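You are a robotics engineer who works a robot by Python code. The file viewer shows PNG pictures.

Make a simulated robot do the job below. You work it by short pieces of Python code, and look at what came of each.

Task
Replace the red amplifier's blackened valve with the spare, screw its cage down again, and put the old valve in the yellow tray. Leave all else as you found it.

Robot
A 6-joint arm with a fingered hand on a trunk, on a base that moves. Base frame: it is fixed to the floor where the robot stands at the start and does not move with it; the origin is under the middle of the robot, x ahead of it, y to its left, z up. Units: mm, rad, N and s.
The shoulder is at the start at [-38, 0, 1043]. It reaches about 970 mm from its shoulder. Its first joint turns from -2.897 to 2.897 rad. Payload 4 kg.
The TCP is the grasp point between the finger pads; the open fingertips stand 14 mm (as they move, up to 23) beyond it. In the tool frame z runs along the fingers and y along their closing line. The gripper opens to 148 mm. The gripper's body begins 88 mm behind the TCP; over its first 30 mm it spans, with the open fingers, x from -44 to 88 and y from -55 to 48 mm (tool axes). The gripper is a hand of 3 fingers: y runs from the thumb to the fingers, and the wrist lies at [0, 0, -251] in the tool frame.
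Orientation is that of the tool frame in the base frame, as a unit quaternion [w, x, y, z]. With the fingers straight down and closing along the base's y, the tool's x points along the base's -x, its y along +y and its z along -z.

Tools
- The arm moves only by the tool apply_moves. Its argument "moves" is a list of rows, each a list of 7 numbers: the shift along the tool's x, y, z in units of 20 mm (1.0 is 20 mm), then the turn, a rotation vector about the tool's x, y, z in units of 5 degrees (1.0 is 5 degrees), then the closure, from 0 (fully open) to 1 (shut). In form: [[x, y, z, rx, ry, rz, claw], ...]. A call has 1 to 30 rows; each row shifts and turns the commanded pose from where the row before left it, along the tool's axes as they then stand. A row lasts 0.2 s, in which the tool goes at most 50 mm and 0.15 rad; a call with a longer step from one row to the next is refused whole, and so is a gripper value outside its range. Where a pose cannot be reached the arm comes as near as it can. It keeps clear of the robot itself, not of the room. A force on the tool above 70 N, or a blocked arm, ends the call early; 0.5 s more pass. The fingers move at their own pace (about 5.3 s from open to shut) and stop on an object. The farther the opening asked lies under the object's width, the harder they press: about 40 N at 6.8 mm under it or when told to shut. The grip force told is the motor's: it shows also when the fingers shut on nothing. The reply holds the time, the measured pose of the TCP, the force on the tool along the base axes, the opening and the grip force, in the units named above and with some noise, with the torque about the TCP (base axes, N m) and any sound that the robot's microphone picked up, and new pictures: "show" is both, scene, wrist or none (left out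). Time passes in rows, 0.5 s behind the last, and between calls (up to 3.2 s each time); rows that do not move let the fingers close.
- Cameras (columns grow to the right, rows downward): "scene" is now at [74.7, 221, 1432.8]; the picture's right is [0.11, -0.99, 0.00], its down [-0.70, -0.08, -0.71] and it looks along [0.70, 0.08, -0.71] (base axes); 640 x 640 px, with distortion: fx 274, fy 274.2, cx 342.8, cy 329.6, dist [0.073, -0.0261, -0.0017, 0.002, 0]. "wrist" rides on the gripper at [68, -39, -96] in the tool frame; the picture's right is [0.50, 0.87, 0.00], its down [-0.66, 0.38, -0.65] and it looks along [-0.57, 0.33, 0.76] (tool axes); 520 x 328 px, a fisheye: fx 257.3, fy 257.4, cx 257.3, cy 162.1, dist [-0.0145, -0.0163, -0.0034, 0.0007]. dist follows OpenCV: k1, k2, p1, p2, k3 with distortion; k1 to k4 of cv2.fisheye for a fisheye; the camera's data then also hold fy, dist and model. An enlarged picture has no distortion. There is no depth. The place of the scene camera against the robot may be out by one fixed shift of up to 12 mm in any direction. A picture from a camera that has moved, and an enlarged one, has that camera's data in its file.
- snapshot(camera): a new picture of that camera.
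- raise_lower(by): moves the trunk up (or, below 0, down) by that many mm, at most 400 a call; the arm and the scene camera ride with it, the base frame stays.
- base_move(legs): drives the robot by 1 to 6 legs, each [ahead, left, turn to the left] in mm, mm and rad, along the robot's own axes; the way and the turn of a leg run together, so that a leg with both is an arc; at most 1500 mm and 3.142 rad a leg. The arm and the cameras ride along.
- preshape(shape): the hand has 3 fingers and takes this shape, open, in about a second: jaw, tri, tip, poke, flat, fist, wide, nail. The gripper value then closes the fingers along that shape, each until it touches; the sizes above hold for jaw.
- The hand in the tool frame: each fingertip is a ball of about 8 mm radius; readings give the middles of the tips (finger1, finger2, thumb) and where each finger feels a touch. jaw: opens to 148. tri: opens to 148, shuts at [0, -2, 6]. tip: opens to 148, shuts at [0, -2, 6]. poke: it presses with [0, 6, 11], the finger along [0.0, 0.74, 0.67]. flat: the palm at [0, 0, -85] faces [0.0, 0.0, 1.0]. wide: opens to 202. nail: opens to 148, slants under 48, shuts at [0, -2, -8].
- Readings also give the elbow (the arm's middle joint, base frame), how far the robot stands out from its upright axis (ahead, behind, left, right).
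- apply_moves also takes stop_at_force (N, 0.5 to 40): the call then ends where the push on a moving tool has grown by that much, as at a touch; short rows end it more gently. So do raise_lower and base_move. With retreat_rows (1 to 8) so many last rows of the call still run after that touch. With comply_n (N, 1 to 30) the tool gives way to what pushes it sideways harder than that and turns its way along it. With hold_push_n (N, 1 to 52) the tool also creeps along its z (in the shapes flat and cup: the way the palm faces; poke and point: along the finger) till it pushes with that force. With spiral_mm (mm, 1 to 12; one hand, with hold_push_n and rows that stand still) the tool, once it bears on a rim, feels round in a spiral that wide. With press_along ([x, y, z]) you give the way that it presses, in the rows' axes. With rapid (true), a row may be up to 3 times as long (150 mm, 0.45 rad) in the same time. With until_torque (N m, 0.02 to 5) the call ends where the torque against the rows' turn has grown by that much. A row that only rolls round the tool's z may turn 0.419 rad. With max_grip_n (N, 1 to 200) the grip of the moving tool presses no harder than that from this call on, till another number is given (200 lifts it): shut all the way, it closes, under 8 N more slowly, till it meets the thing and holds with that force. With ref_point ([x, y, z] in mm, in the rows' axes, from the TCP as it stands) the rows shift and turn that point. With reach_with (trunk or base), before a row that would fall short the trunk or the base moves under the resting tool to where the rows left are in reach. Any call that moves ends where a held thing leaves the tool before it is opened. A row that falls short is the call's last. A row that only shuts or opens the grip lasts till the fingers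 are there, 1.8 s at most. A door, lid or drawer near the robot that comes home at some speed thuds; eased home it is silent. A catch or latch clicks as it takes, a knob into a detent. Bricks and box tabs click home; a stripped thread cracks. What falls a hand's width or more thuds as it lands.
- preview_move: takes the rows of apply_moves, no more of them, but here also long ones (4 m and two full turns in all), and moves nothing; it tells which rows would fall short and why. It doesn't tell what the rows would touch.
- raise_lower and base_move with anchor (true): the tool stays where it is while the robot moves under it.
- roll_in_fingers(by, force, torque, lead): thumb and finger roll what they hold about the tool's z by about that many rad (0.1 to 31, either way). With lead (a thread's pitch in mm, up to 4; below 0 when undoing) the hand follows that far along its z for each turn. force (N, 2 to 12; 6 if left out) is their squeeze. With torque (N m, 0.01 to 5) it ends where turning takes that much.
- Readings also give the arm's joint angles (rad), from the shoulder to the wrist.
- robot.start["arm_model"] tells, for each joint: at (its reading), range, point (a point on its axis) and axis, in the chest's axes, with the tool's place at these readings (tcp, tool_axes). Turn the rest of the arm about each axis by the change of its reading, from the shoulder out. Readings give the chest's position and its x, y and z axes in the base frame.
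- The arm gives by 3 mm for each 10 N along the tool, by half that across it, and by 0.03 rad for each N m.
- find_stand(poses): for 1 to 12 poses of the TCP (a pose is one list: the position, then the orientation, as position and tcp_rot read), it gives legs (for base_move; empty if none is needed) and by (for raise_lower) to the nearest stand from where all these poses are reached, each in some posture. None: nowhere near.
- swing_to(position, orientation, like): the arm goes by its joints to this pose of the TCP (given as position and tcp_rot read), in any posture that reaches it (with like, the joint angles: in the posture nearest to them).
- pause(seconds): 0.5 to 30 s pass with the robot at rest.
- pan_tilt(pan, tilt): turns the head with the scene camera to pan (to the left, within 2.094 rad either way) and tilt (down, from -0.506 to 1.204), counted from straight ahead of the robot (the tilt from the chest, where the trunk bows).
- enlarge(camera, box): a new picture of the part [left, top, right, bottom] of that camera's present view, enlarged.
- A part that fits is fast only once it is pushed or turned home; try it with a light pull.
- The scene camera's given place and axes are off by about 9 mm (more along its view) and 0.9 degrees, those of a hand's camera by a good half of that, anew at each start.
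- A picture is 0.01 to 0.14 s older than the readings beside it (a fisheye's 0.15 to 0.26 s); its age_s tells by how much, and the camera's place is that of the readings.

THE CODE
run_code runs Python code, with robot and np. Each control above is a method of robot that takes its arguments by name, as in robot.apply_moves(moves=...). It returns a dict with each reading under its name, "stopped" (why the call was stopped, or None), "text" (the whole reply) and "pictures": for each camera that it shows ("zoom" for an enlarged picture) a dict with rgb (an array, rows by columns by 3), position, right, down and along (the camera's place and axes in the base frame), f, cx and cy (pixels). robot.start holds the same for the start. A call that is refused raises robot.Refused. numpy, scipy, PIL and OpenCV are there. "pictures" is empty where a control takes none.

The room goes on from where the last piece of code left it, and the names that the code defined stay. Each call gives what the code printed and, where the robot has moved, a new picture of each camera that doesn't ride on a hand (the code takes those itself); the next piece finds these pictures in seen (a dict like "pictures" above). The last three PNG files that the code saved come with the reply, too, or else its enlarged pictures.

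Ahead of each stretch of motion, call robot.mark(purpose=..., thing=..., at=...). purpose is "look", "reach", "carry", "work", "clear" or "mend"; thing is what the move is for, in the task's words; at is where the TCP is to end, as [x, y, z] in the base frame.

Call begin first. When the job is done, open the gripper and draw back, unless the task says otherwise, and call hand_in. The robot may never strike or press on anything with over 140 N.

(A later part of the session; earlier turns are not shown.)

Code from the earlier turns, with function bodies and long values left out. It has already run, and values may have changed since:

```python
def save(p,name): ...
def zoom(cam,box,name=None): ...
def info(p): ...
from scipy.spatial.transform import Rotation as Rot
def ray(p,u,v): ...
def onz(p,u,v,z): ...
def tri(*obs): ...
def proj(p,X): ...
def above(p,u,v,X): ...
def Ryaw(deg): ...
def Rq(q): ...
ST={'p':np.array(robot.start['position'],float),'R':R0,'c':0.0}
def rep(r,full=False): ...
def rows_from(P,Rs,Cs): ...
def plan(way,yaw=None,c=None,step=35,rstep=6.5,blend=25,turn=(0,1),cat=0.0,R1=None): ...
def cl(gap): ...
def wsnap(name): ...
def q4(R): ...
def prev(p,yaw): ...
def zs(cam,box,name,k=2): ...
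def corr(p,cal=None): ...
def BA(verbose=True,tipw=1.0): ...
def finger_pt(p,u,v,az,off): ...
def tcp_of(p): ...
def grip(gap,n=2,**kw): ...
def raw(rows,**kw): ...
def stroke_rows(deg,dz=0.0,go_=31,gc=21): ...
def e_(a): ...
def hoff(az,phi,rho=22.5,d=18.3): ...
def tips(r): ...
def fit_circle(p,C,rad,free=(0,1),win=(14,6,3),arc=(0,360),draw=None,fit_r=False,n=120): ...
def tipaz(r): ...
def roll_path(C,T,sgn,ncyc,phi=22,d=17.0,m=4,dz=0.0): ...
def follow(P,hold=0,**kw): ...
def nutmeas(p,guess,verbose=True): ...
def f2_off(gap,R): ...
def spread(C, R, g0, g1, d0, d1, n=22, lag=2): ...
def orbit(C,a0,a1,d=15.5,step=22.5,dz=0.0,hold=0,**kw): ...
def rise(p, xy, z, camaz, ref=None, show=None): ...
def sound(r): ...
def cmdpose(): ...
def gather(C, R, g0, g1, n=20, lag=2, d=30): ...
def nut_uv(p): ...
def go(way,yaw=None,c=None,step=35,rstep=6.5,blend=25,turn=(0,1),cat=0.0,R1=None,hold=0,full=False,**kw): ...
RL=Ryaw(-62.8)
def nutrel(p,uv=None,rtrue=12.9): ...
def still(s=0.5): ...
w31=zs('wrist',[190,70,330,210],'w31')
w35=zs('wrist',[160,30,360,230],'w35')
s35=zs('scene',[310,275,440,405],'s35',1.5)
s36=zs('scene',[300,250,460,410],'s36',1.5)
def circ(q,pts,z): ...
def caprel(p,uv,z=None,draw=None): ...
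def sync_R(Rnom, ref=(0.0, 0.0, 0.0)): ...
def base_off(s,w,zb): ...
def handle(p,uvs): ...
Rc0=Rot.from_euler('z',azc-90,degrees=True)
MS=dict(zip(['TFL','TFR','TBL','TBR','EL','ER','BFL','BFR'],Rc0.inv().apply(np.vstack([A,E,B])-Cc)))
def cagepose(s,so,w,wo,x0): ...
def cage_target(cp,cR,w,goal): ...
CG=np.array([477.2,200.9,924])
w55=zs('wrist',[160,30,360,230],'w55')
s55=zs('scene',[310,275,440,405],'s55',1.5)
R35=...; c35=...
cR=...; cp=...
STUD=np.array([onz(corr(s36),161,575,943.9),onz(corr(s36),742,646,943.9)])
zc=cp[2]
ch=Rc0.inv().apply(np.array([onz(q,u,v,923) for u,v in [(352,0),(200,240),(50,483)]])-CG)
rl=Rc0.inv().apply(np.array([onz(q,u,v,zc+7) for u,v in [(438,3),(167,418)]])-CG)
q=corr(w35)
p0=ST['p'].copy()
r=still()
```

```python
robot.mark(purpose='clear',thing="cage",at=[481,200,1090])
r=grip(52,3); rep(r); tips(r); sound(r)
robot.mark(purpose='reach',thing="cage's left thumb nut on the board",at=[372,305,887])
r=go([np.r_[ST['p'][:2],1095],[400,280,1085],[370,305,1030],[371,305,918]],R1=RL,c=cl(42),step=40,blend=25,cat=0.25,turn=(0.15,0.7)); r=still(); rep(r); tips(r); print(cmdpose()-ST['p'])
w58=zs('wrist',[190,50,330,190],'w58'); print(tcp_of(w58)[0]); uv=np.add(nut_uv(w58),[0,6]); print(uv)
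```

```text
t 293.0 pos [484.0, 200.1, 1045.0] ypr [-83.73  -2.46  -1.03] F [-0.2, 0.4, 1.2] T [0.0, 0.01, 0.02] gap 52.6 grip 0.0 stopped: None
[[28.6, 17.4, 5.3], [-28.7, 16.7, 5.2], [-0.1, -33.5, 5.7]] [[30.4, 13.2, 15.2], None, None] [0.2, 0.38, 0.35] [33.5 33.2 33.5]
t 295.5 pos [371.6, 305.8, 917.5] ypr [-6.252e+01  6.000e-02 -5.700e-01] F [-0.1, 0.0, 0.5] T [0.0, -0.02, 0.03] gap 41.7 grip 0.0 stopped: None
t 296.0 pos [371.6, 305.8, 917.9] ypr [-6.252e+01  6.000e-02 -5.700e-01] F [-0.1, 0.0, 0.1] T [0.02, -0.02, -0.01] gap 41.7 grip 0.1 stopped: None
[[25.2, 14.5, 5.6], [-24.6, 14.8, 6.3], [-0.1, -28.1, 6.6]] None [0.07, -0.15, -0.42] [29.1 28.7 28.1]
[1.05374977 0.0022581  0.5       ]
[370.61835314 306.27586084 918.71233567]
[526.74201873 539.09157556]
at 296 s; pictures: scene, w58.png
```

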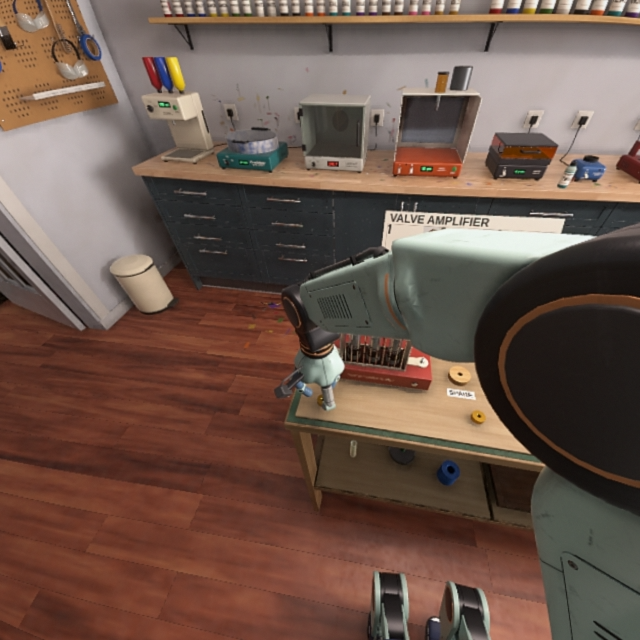

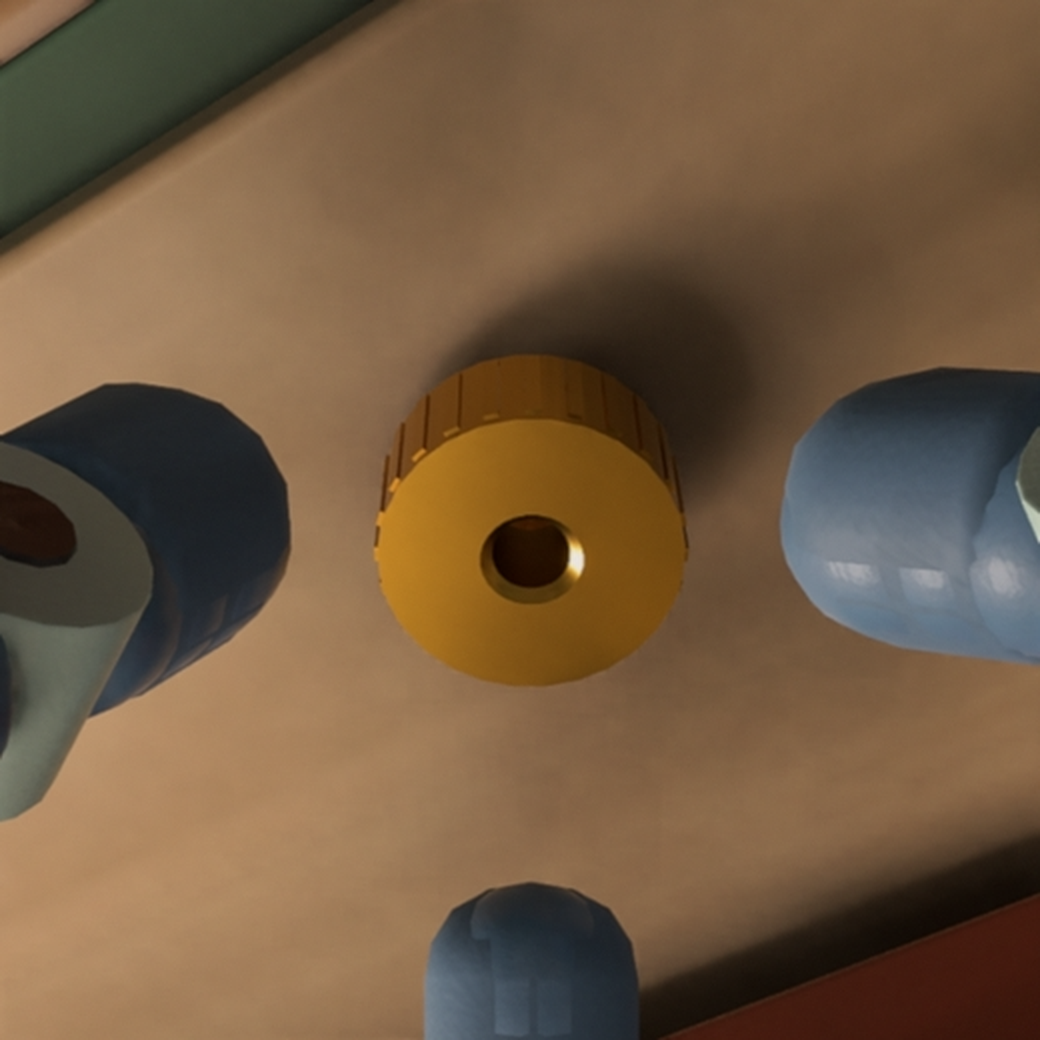

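```python
def nutrel2(p,uv,z,rtrue=12.9):
    q=corr(p); t,R=tcp_of(p); N,rn,ok=fit_circle(p,onz(q,*uv,z),12.85,win=(14,6,3),fit_r=True); o=np.array(q['position']); N2=o+(N-o)*rtrue/rn
    print('nut - tcp by z',(N-t).round(2),'by size',(N2-t).round(2),round(ok,2)); return ((N+N2)/2-t)
d=nutrel2(w58,(532,558),889.5)
r=go([ST['p']+d-[0,0,1.5]],None,cl(36),step=14,stop_at_force=5)
r=grip(21,3,max_grip_n=12); r=still(); rep(r); tips(r)
w59=zs('wrist',[190,70,330,210],'w59'); nutrel(w59)
```

```text
nut - tcp by z [  1.57  -0.69 -29.21] by size [  1.5   -0.65 -29.07] 0.85
t 297.6 pos [372.3, 304.8, 889.4] ypr [-6.252e+01  6.000e-02 -5.700e-01] F [-0.8, -0.2, 0.8] T [0.0, 0.0, -0.03] gap 36.4 grip 0.1 stopped: None
t 299.4 pos [372.3, 305.1, 889.6] ypr [-6.252e+01  6.000e-02 -5.700e-01] F [1.2, -0.1, -0.1] T [0.0, 0.02, -0.02] gap 25.2 grip 11.8 stopped: None
[[16.2, 9.1, 3.3], [-15.4, 8.4, 5.1], [0.0, -17.7, 5.2]] [[10.9, 6.3, 4.4], [-10.8, 6.3, 4.9], [0.3, -12.7, 4.5]] [0.26, 0.35, 0.06] [18.6 17.5 17.7]
nut top - tcp [0.23 0.09 2.13] fit 0.66
at 299 s; pictures: scene, w59.png
```

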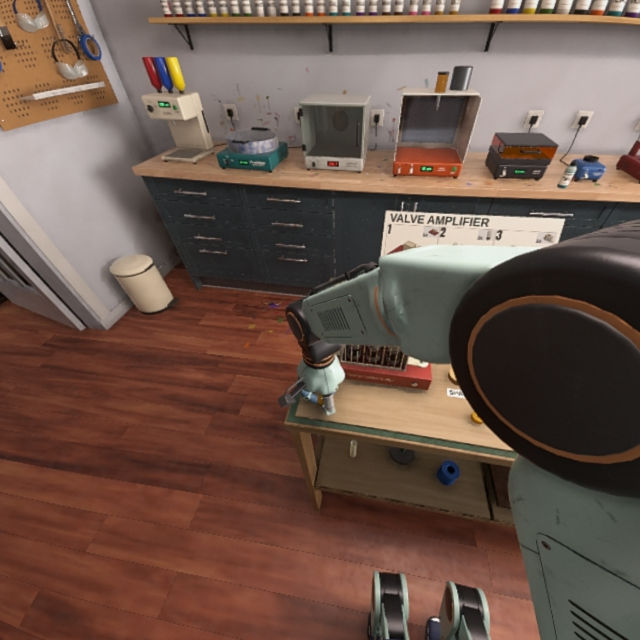

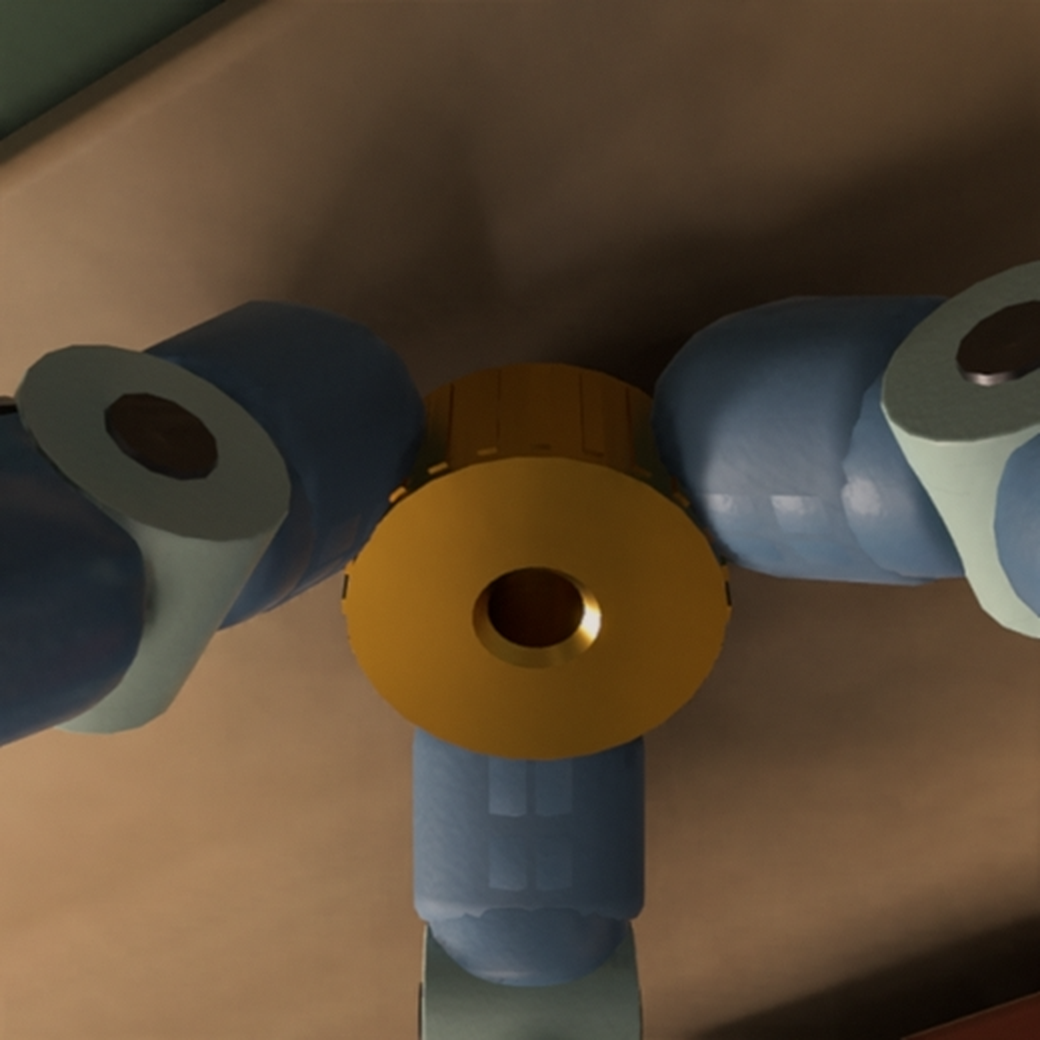

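```python
robot.mark(purpose='carry',thing="left thumb nut, onto its stud",at=[483,314,948])
r=go([[372,305,940],[400,328,988],[468,330,998],[481.5,313.5,992]],step=35,blend=30); r=still(); rep(r); tips(r); print(cmdpose()-ST['p'])
w60=zs('wrist',[195,50,325,180],'w60'); print(tcp_of(w60)[0]); dn=nutrel(w60)
```

```text
t 301.4 pos [484.0, 315.5, 992.0] ypr [-62.52   0.21  -0.53] F [0.5, -0.4, -1.7] T [0.01, 0.0, -0.01] gap 25.2 grip 12.3 stopped: None
t 301.9 pos [483.9, 315.7, 992.0] ypr [-6.252e+01  6.000e-02 -5.700e-01] F [0.2, 0.9, 0.0] T [0.01, 0.02, -0.03] gap 25.2 grip 12.3 stopped: None
[[16.2, 9.1, 3.3], [-15.4, 8.4, 5.1], [0.0, -17.7, 5.2]] [[11.3, 5.9, 5.0], [-11.9, 6.0, 5.1], [0.4, -11.7, 5.7]] [0.1, -0.28, -0.74] [18.6 17.5 17.7]
[ 2.34785387  1.2932955  -0.8       ]
[483.57984521 316.42133488 991.91400812]
nut top - tcp [-0.19  0.32  2.98] fit 0.65
at 302 s; pictures: scene, w60.png
```

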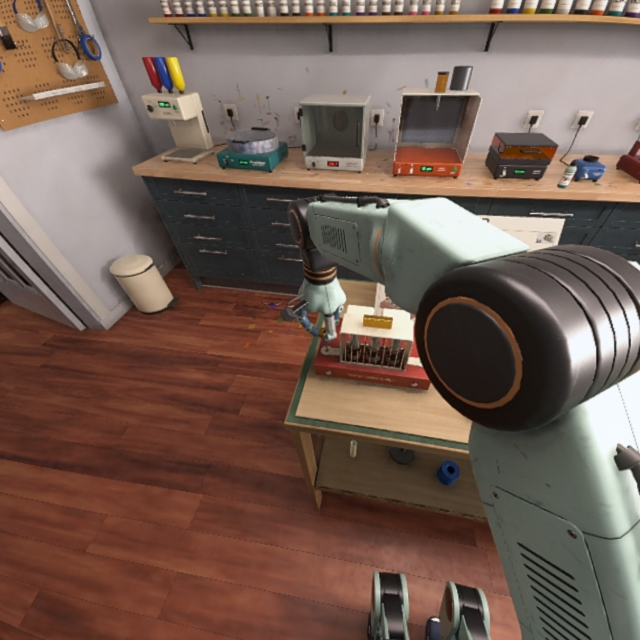

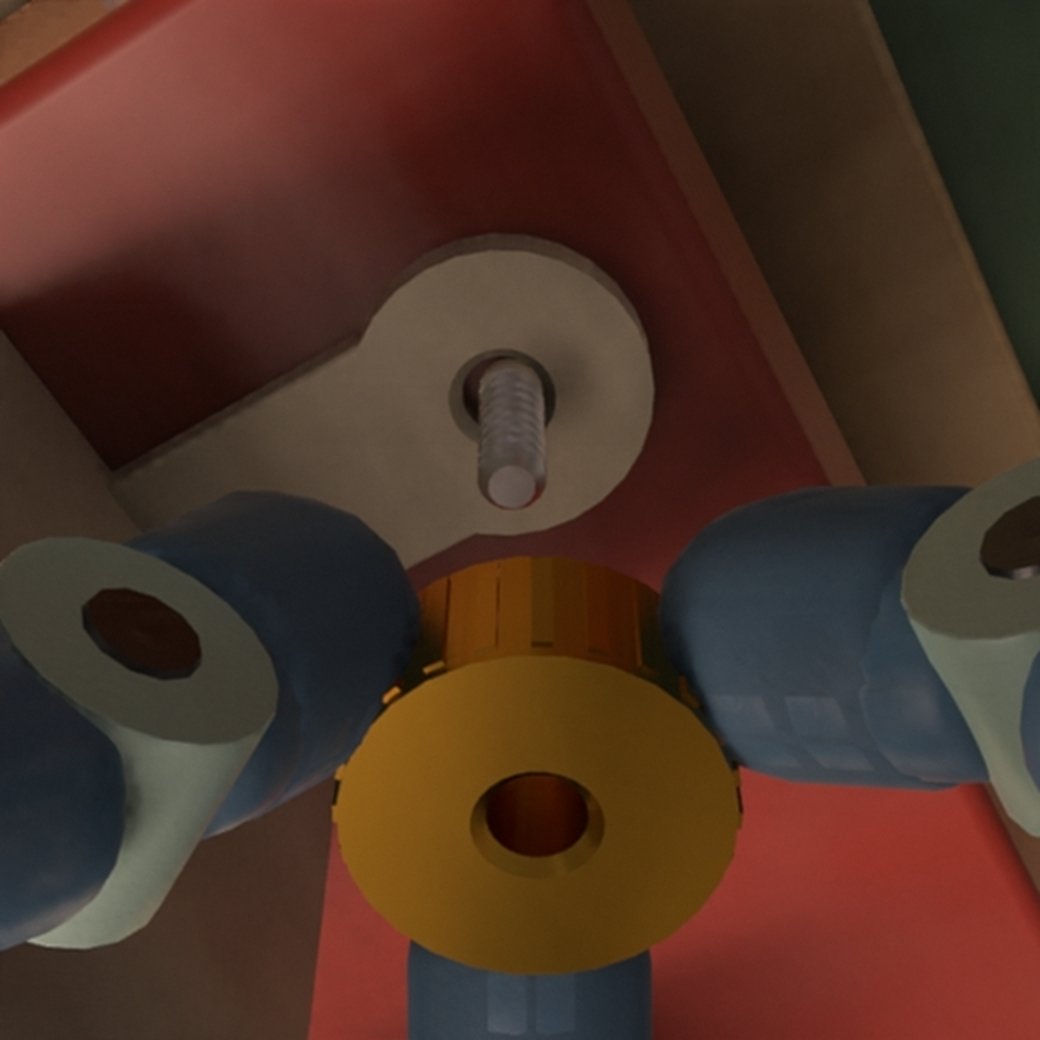

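```python
t=tcp_of(w60)[0]; q=corr(w60); S=onz(q,511,486,943.9); print(S,S-t)
Lg,rl,ok=fit_circle(w60,onz(q,503,398,928),13.8,win=(8,3),arc=(-20,200),fit_r=True); print(Lg,rl,ok,'stud-lug',S-Lg); refL=np.r_[(S-Lg)[:2],0]
Lg2,rl2,ok=fit_circle(w31,onz(corr(w31),533,292,928),13.8,win=(8,3),arc=(20,200),fit_r=True); o=np.array(corr(w31)['position']); Lg2=o+(Lg2-o)*rl/rl2; print('w31 lug-tcp',Lg2-tcp_of(w31)[0],rl2,ok)
tgt=ST['p']+np.r_[(S-t)[:2]-[0.0,0.2],0]; print(tgt)
r=go([np.r_[tgt[:2],964]],step=12); r=still(); rep(r)
w61=zs('wrist',[190,70,330,210],'w61'); t=tcp_of(w61)[0]
Lg3,rl3,ok=fit_circle(w61,Lg,13.8,win=(20,8,3),arc=(30,200),fit_r=True); o=np.array(corr(w61)['position']); print('stud - tcp by z',Lg3+refL-t,'by size',o+(Lg3-o)*rl/rl3+refL-t,ok); nutrel(w61)
```

```text
[484.27883319 314.48313579 943.9       ] [  0.69898799  -1.93819909 -48.01400812]
[483.33681153 314.21926007 928.        ] 13.965895749181927 0.9333333333333333 stud-lug [ 0.94202166  0.26387572 15.9       ]
w31 lug-tcp [ -0.33842663   1.2947496  -43.28831089] 13.882947141445557 0.6916666666666667
[482.19898799 311.36180091 992.        ]
t 303.0 pos [484.4, 312.4, 963.0] ypr [-6.252e+01  6.000e-02 -5.700e-01] F [-0.2, 0.5, -0.2] T [0.03, -0.01, 0.01] gap 25.1 grip 12.1 stopped: None
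t 303.5 pos [484.4, 312.4, 963.5] ypr [-6.252e+01  6.000e-02 -5.700e-01] F [0.8, -0.8, -0.2] T [0.0, 0.01, -0.01] gap 25.1 grip 11.8 stopped: None
stud - tcp by z [  1.09191353  -0.18048812 -35.40544665] by size [  1.03279658  -0.14471017 -35.27937604] 0.5416666666666666
nut top - tcp [-0.44  0.66  2.91] fit 0.81
at 304 s; pictures: scene, w61.png
```

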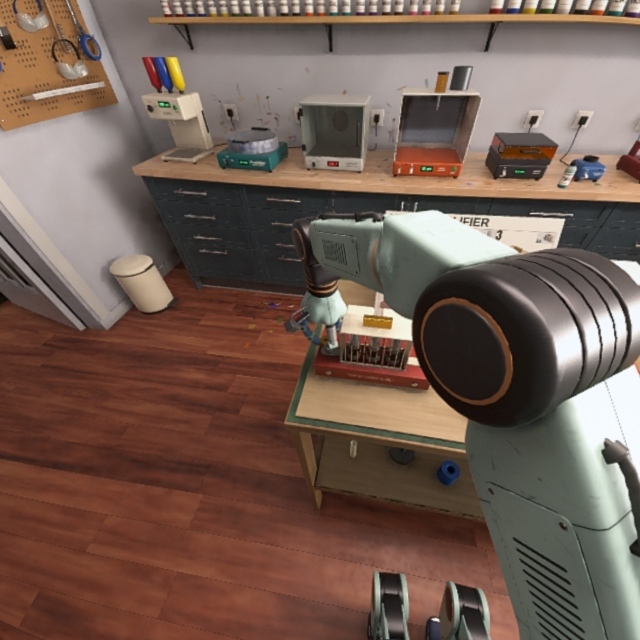

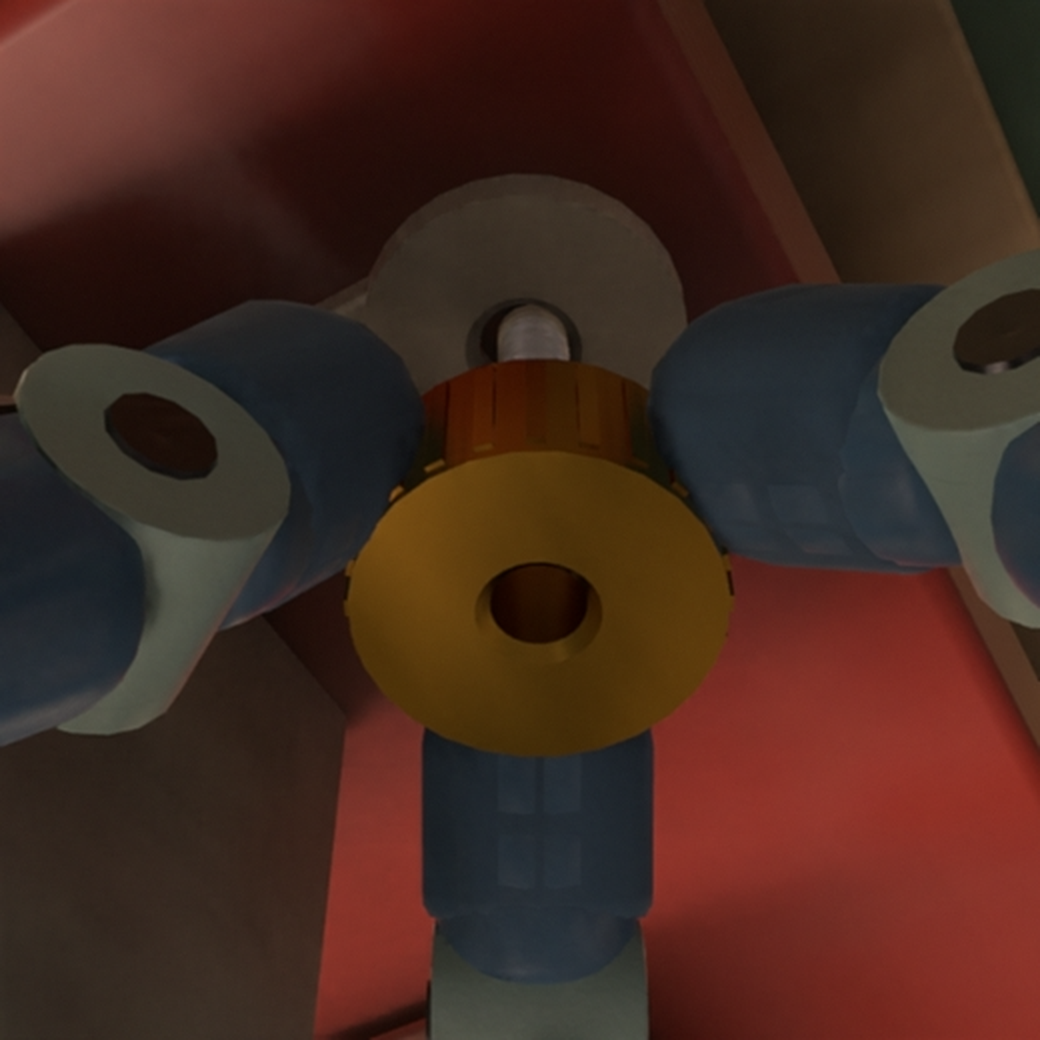

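```python
p0=ST['p']+[1.0,-0.6,0]
r=go([p0+[0,0,-1]],-62.8+7,step=3)
r=go([np.r_[p0[:2],944]],step=1.6,stop_at_force=3); r=still(); rep(r); tips(r)
w62=zs('wrist',[190,70,330,210],'w62'); nutrel(w62); print(tcp_of(w62)[0])
```

```text
t 304.6 pos [485.3, 312.4, 962.1] ypr [-55.54   0.19  -0.62] F [-0.4, -0.3, -0.7] T [0.03, 0.0, 0.02] gap 25.1 grip 12.4 stopped: None
t 307.8 pos [484.0, 313.3, 947.7] ypr [-55.54   0.19  -0.62] F [-0.9, 0.7, 1.5] T [-0.02, 0.0, -0.02] gap 25.1 grip 12.3 stopped: stopped in row 14: the force on the tool changed by as much as was asked; the commanded pose now lies on the row's line, as far along as the tool got
now at [482.1 311.2 946.9] read [482.1 311.2 946.9]
t 308.3 pos [484.0, 313.4, 947.7] ypr [-55.54   0.19  -0.62] F [-0.5, 1.0, 0.2] T [0.0, -0.01, 0.0] gap 25.1 grip 11.9 stopped: None
[[16.3, 9.3, 5.2], [-14.7, 8.3, 4.7], [-0.1, -16.7, 5.1]] [[10.9, 6.5, 4.7], [-10.6, 6.6, 4.9], [0.4, -12.3, 5.5]] [-0.11, 1.09, 0.98] [18.8 16.9 16.7]
nut top - tcp [-0.11  0.72  3.02] fit 0.8
[484.04008685 314.18655311 947.3907687 ]
at 308 s; pictures: scene, w62.png
```

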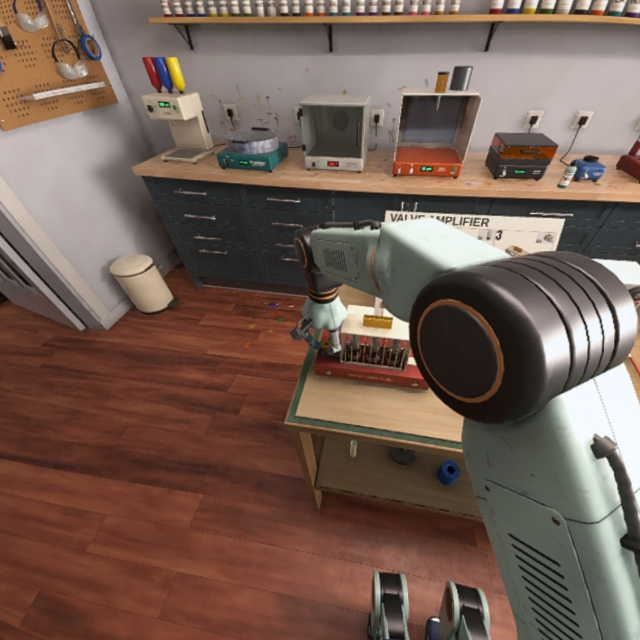

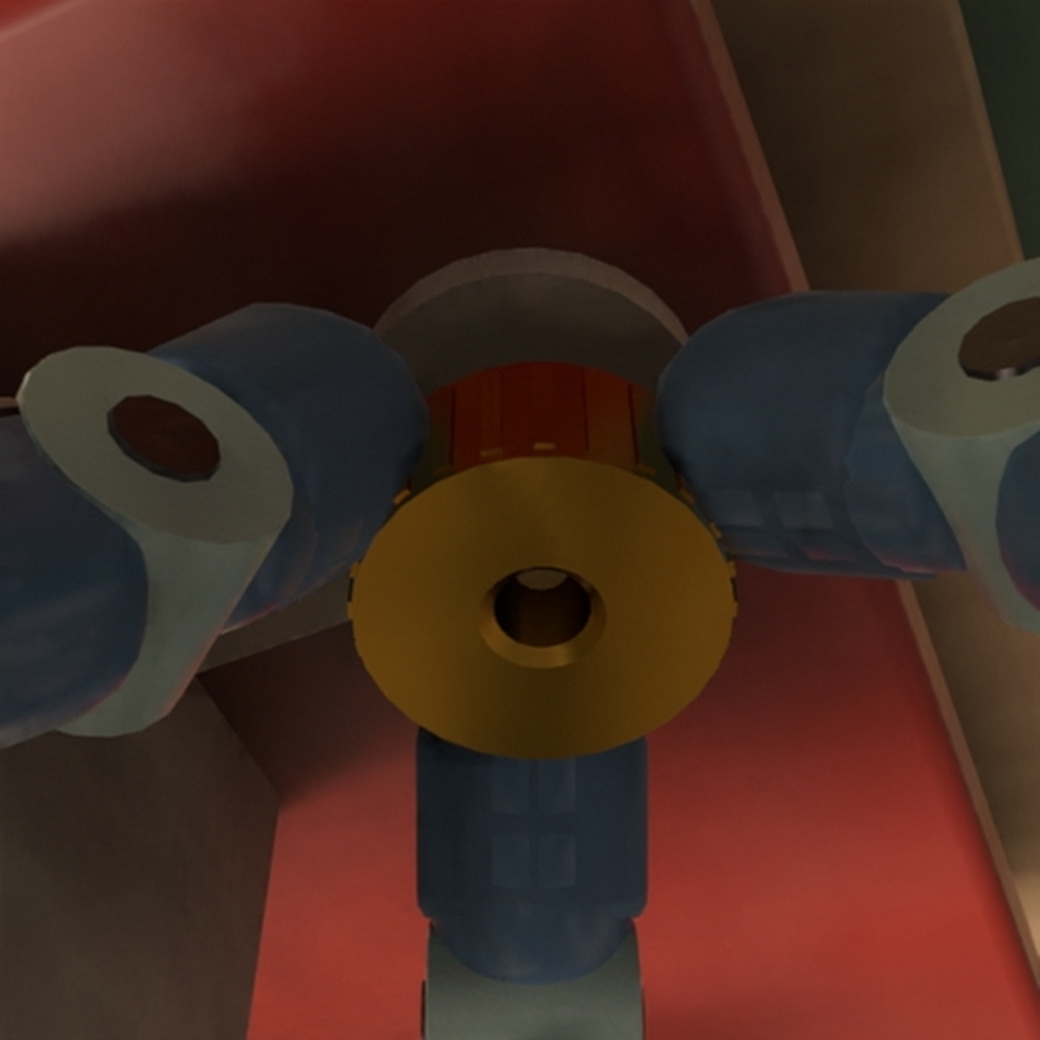

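```python
robot.mark(purpose='work',thing="screw the left thumb nut down on the cage",at=[483,314,944])
cc=cl(21)
r=raw([[0,0,0.8/20,0,0,0,cc]]+[[0,0,0,0,0,16/5/2,cc]]*2+[[0,0,0,0,0,0,cc]]*2); rep(r); sound(r)
def cw_rows(deg,press=0.0,go_=38):
    co=cl(go_)
    return [[0,0,0,0,0,0,co],[0,0,-press/20,0,0,0,co],[0,0,0,0,0,-deg/5,co],[0,0,0,0,0,0,cc],[0,0,0,0,0,0,cc],[0,0,press/20,0,0,0,cc],[0,0,0,0,0,deg/10,cc],[0,0,0,0,0,deg/10,cc],[0,0,0,0,0,0,cc]]
r=raw(cw_rows(18,1.0)*2+[[0,0,0,0,0,0,cc]]); rep(r); sound(r); tips(r)
w63=zs('wrist',[190,70,330,210],'w63')
r=raw([[0,0,-1.3/20,0,0,0,cc]]*2+[[0,0,0,0,0,0,cc]]*4); rep(r); sound(r); tips(r)
w64=zs('wrist',[190,70,330,210],'w64')
```

```text
t 309.4 pos [483.9, 313.4, 947.7] ypr [-71.61   0.17  -0.55] F [0.1, 0.6, 0.3] T [0.01, 0.01, 0.02] gap 25.1 grip 12.2 stopped: None
t 316.5 pos [484.9, 311.7, 945.9] ypr [-71.2    0.24  -0.45] F [-0.8, -0.3, 1.8] T [0.02, -0.03, 0.04] gap 24.5 grip 11.5 stopped: None
[[16.3, 9.3, 5.2], [-14.8, 9.2, 3.6], [0.6, -17.8, 5.2]] [[12.3, 5.8, 4.5], [-9.8, 6.1, 3.6], [0.3, -12.2, 5.0]] [0.06, -0.02, 2.34] [18.8 17.4 17.8]
t 317.8 pos [485.2, 312.6, 948.5] ypr [-71.61   0.17  -0.55] F [0.3, 0.4, -2.8] T [0.0, 0.05, -0.01] gap 24.5 grip 8.8 stopped: None
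[[16.3, 9.3, 5.2], [-15.1, 9.6, 4.7], [0.6, -17.8, 5.2]] [[11.2, 6.1, 4.7], [-10.0, 6.7, 5.5], [-0.2, -11.8, 4.7]] [-0.05, 0.31, -1.59] [18.8 17.9 17.8]
at 318 s; pictures: scene, w63.png, w64.png
```

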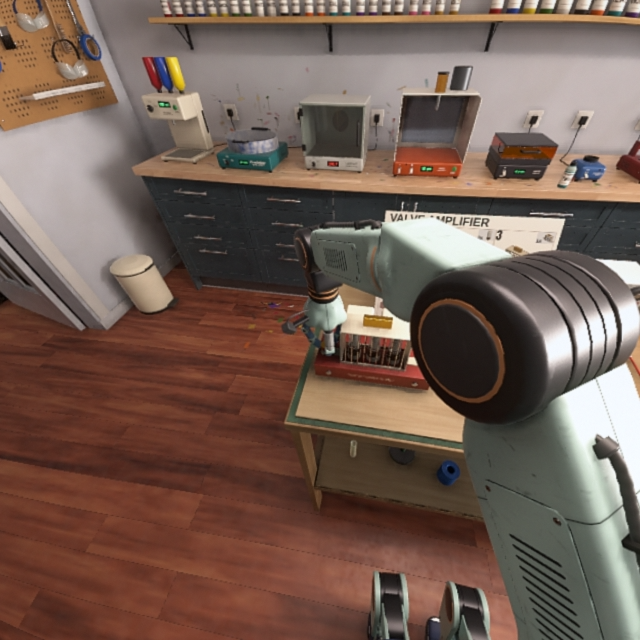

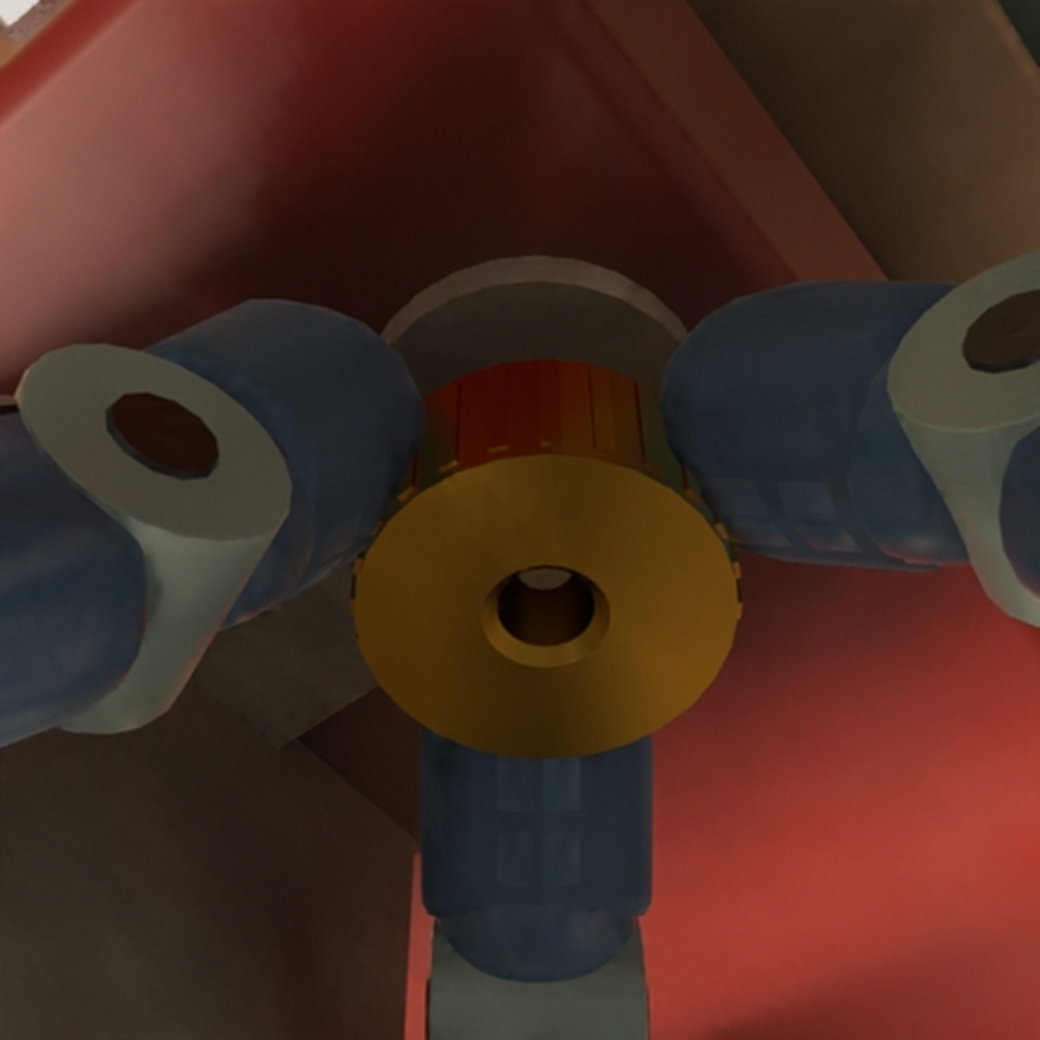

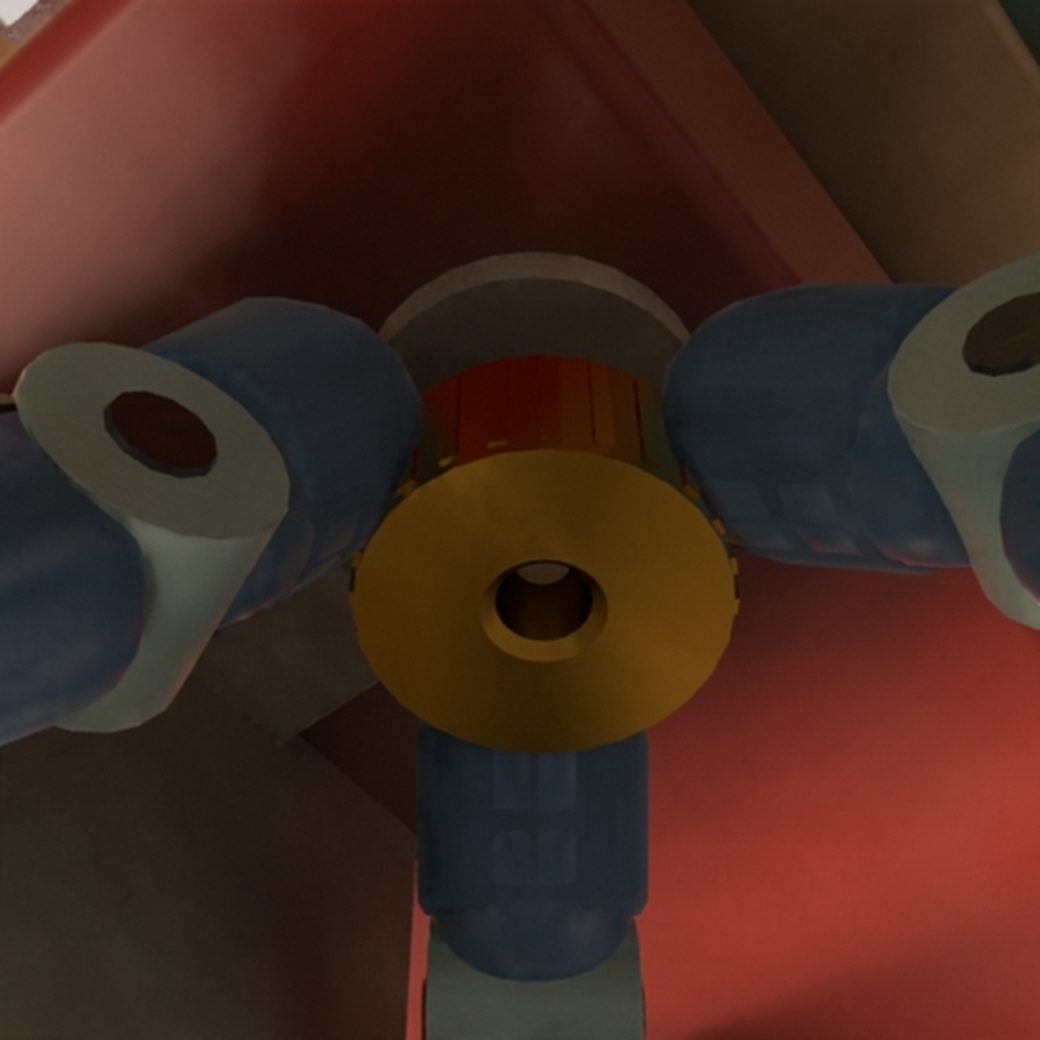

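```python
d=nutrel(w64); CL=np.r_[ST['p'][:2]+d[:2],946.3]; print(CL)
r=grip(40,1)
r=spread(CL,RL,38,148,27.4,27,n=20); rep(r); tips(r)
r=orbit(CL,-33,-33-720,d=13.5,step=24); r=still(); rep(r); tips(r); sound(r)
w65=zs('wrist',[220,175,305,260],'w65'); h,_=rise(w65,[483.3,314.2],948,147,refL,'w65.png')
```

```text
nut top - tcp [-0.16  1.1   2.83] fit 0.78
[481.93409203 312.34755713 946.3       ]
Traceback (most recent call last):
  File "code83", line 4, in <module>
    r=spread(CL,RL,38,148,27.4,27,n=20); rep(r); tips(r)
  File "code32", line 11, in spread
    return raw(rows_from(P,[R]*len(P),Cs))
  File "code21", line 3, in raw
    r=robot.apply_moves(moves=[[float(x) for x in w] for w in rows],**kw)
Refused: row 1 steps farther than a row can; nothing moved
at 319 s; pictures: scene
```

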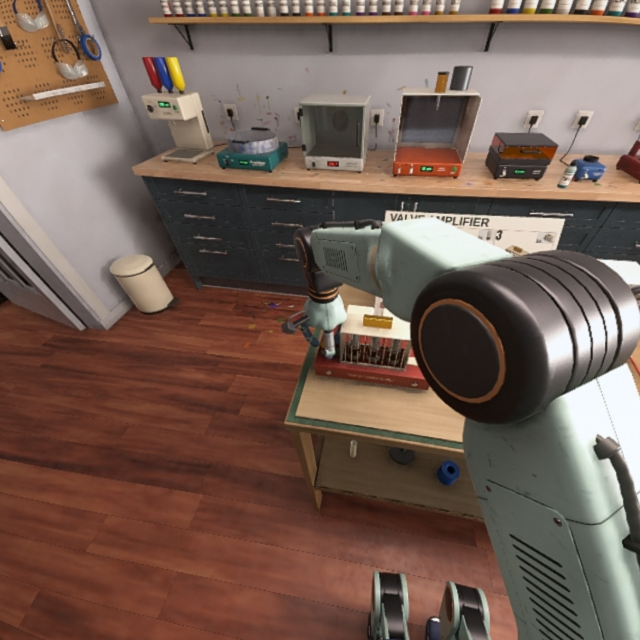

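```python
def spread(C,R,g0,g1,d0,d1,n=20,lag=2):
    u=f2_off(0,R); u/=np.linalg.norm(u); P=[];Cs=[];Rs=[]; rv=(ST['R'].inv()*R).as_rotvec()
    for k in range(1,n+lag+1):
        a=min(k/n,1); b=np.clip((k-lag)/n,0,1)
        Cs.append(cl(g0+(g1-g0)*a)); P.append(C+u*(d0+(d1-d0)*min(1,b*4))-f2_off(g0+(g1-g0)*b,R)); Rs.append(ST['R']*Rot.from_rotvec(rv*min(1,k/3)))
    return raw(rows_from(P,Rs,Cs))
r=spread(CL,RL,38,148,27.4,27); rep(r); tips(r)
r=orbit(CL,-33,-33-720,d=13.5,step=24); sound(r); r=still(); rep(r); tips(r)
w65=zs('wrist',[220,175,305,260],'w65'); h,_=rise(w65,[483.3,314.2],948,147,refL,'w65.png')
```

```text
t 323.5 pos [439.5, 342.5, 947.4] ypr [-62.67   0.17  -0.37] F [0.0, 0.3, 0.0] T [0.01, -0.01, 0.01] gap 147.7 grip 0.0 stopped: None
[[71.1, 40.5, 5.3], [-71.9, 40.7, 5.7], [0.2, -81.4, 5.6]] None None [81.8 82.6 81.4]
t 330.5 pos [428.8, 350.5, 946.9] ypr [-6.226e+01 -2.000e-02 -2.600e-01] F [5.9, -1.5, 3.2] T [-0.1, -0.19, 0.13] gap 148.0 grip 0.0 stopped: None
[[71.1, 40.5, 5.3], [-74.4, 43.8, 3.7], [0.2, -81.4, 5.6]] [None, [-67.7, 40.1, -0.5], None] [6.06, -1.4, 2.08] [81.8 86.3 81.4]
lug [483.92 314.19 924.  ] 0.85 nut [483.87 314.58 949.  ] 0.62 top 948.37 side 0.41
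at 330 s; pictures: scene, w65.png
```

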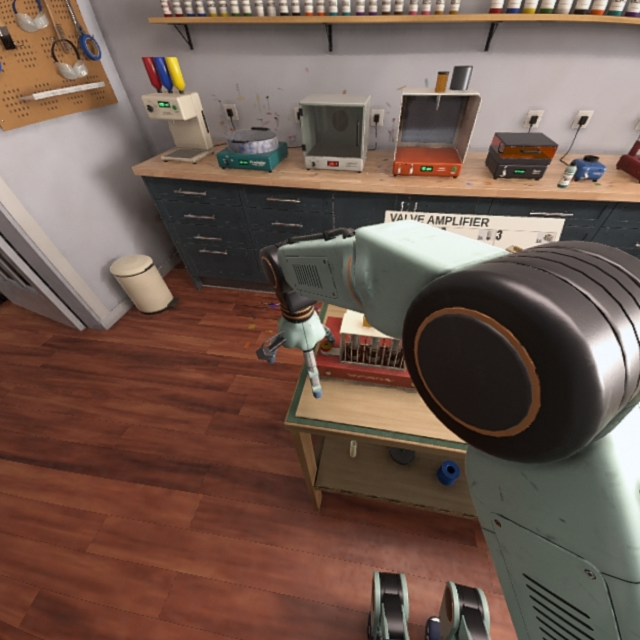

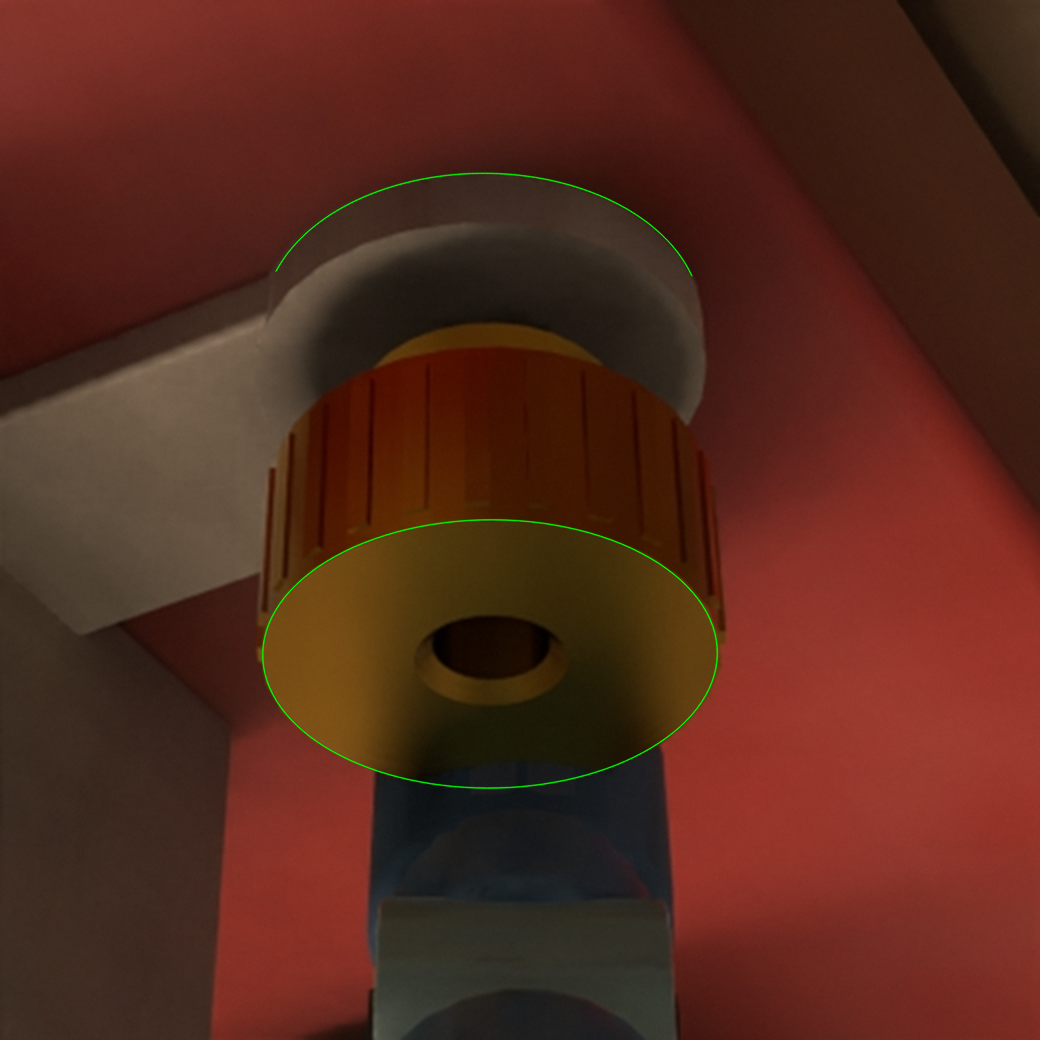

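```python
r=orbit(CL,-33,-33-720,d=13.5,step=24); sound(r); r=still(); rep(r)
w66=zs('wrist',[220,175,305,260],'w66'); h,_=rise(w66,[483.3,314.2],h-2,147,refL)
CL[2]=945.3
for k in range(3):
    r=orbit(CL,-33,-33-360,d=13,step=24); sound(r); r=still(); rep(r)
    w67=zs('wrist',[220,175,305,260],'w67'); h0=h; h,_=rise(w67,[483.3,314.2],h-1.5,147,refL)
    if h0-h<0.35: break
```

```text
t 337.6 pos [429.5, 350.7, 947.2] ypr [-62.01  -0.12  -0.2 ] F [8.9, 0.0, 1.1] T [-0.03, -0.02, 0.27] gap 148.0 grip 0.1 stopped: None
lug [482.49 314.97 924.  ] 0.4 nut [482.92 315.07 949.37] 0.42 top 949.13 side 0.41
t 342.2 pos [429.5, 351.6, 945.9] ypr [-62.01  -0.12  -0.2 ] F [6.4, 0.0, 2.4] T [-0.12, -0.11, 0.33] gap 148.0 grip 0.1 stopped: None
lug [482.3  312.47 924.  ] 0.93 nut [482.68 312.68 946.63] 0.69 top 946.32 side 0.35
t 346.7 pos [428.8, 351.5, 947.0] ypr [-6.185e+01  4.000e-02 -1.600e-01] F [8.1, 0.2, 0.8] T [-0.03, -0.09, 0.32] gap 148.0 grip 0.1 stopped: None
lug [483.6  314.22 924.  ] 0.38 nut [484.34 314.64 943.82] 0.4 top 943.63 side -0.02
t 351.5 pos [429.2, 351.4, 946.7] ypr [-6.185e+01  4.000e-02 -1.600e-01] F [7.3, 1.8, 1.8] T [-0.09, -0.12, 0.41] gap 148.0 grip 0.1 stopped: None
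lug [484.03 314.79 924.  ] 0.9 nut [483.98 315.   946.13] 0.73 top 945.55 side 0.57
at 352 s; pictures: scene, w66.png, w67.png
```

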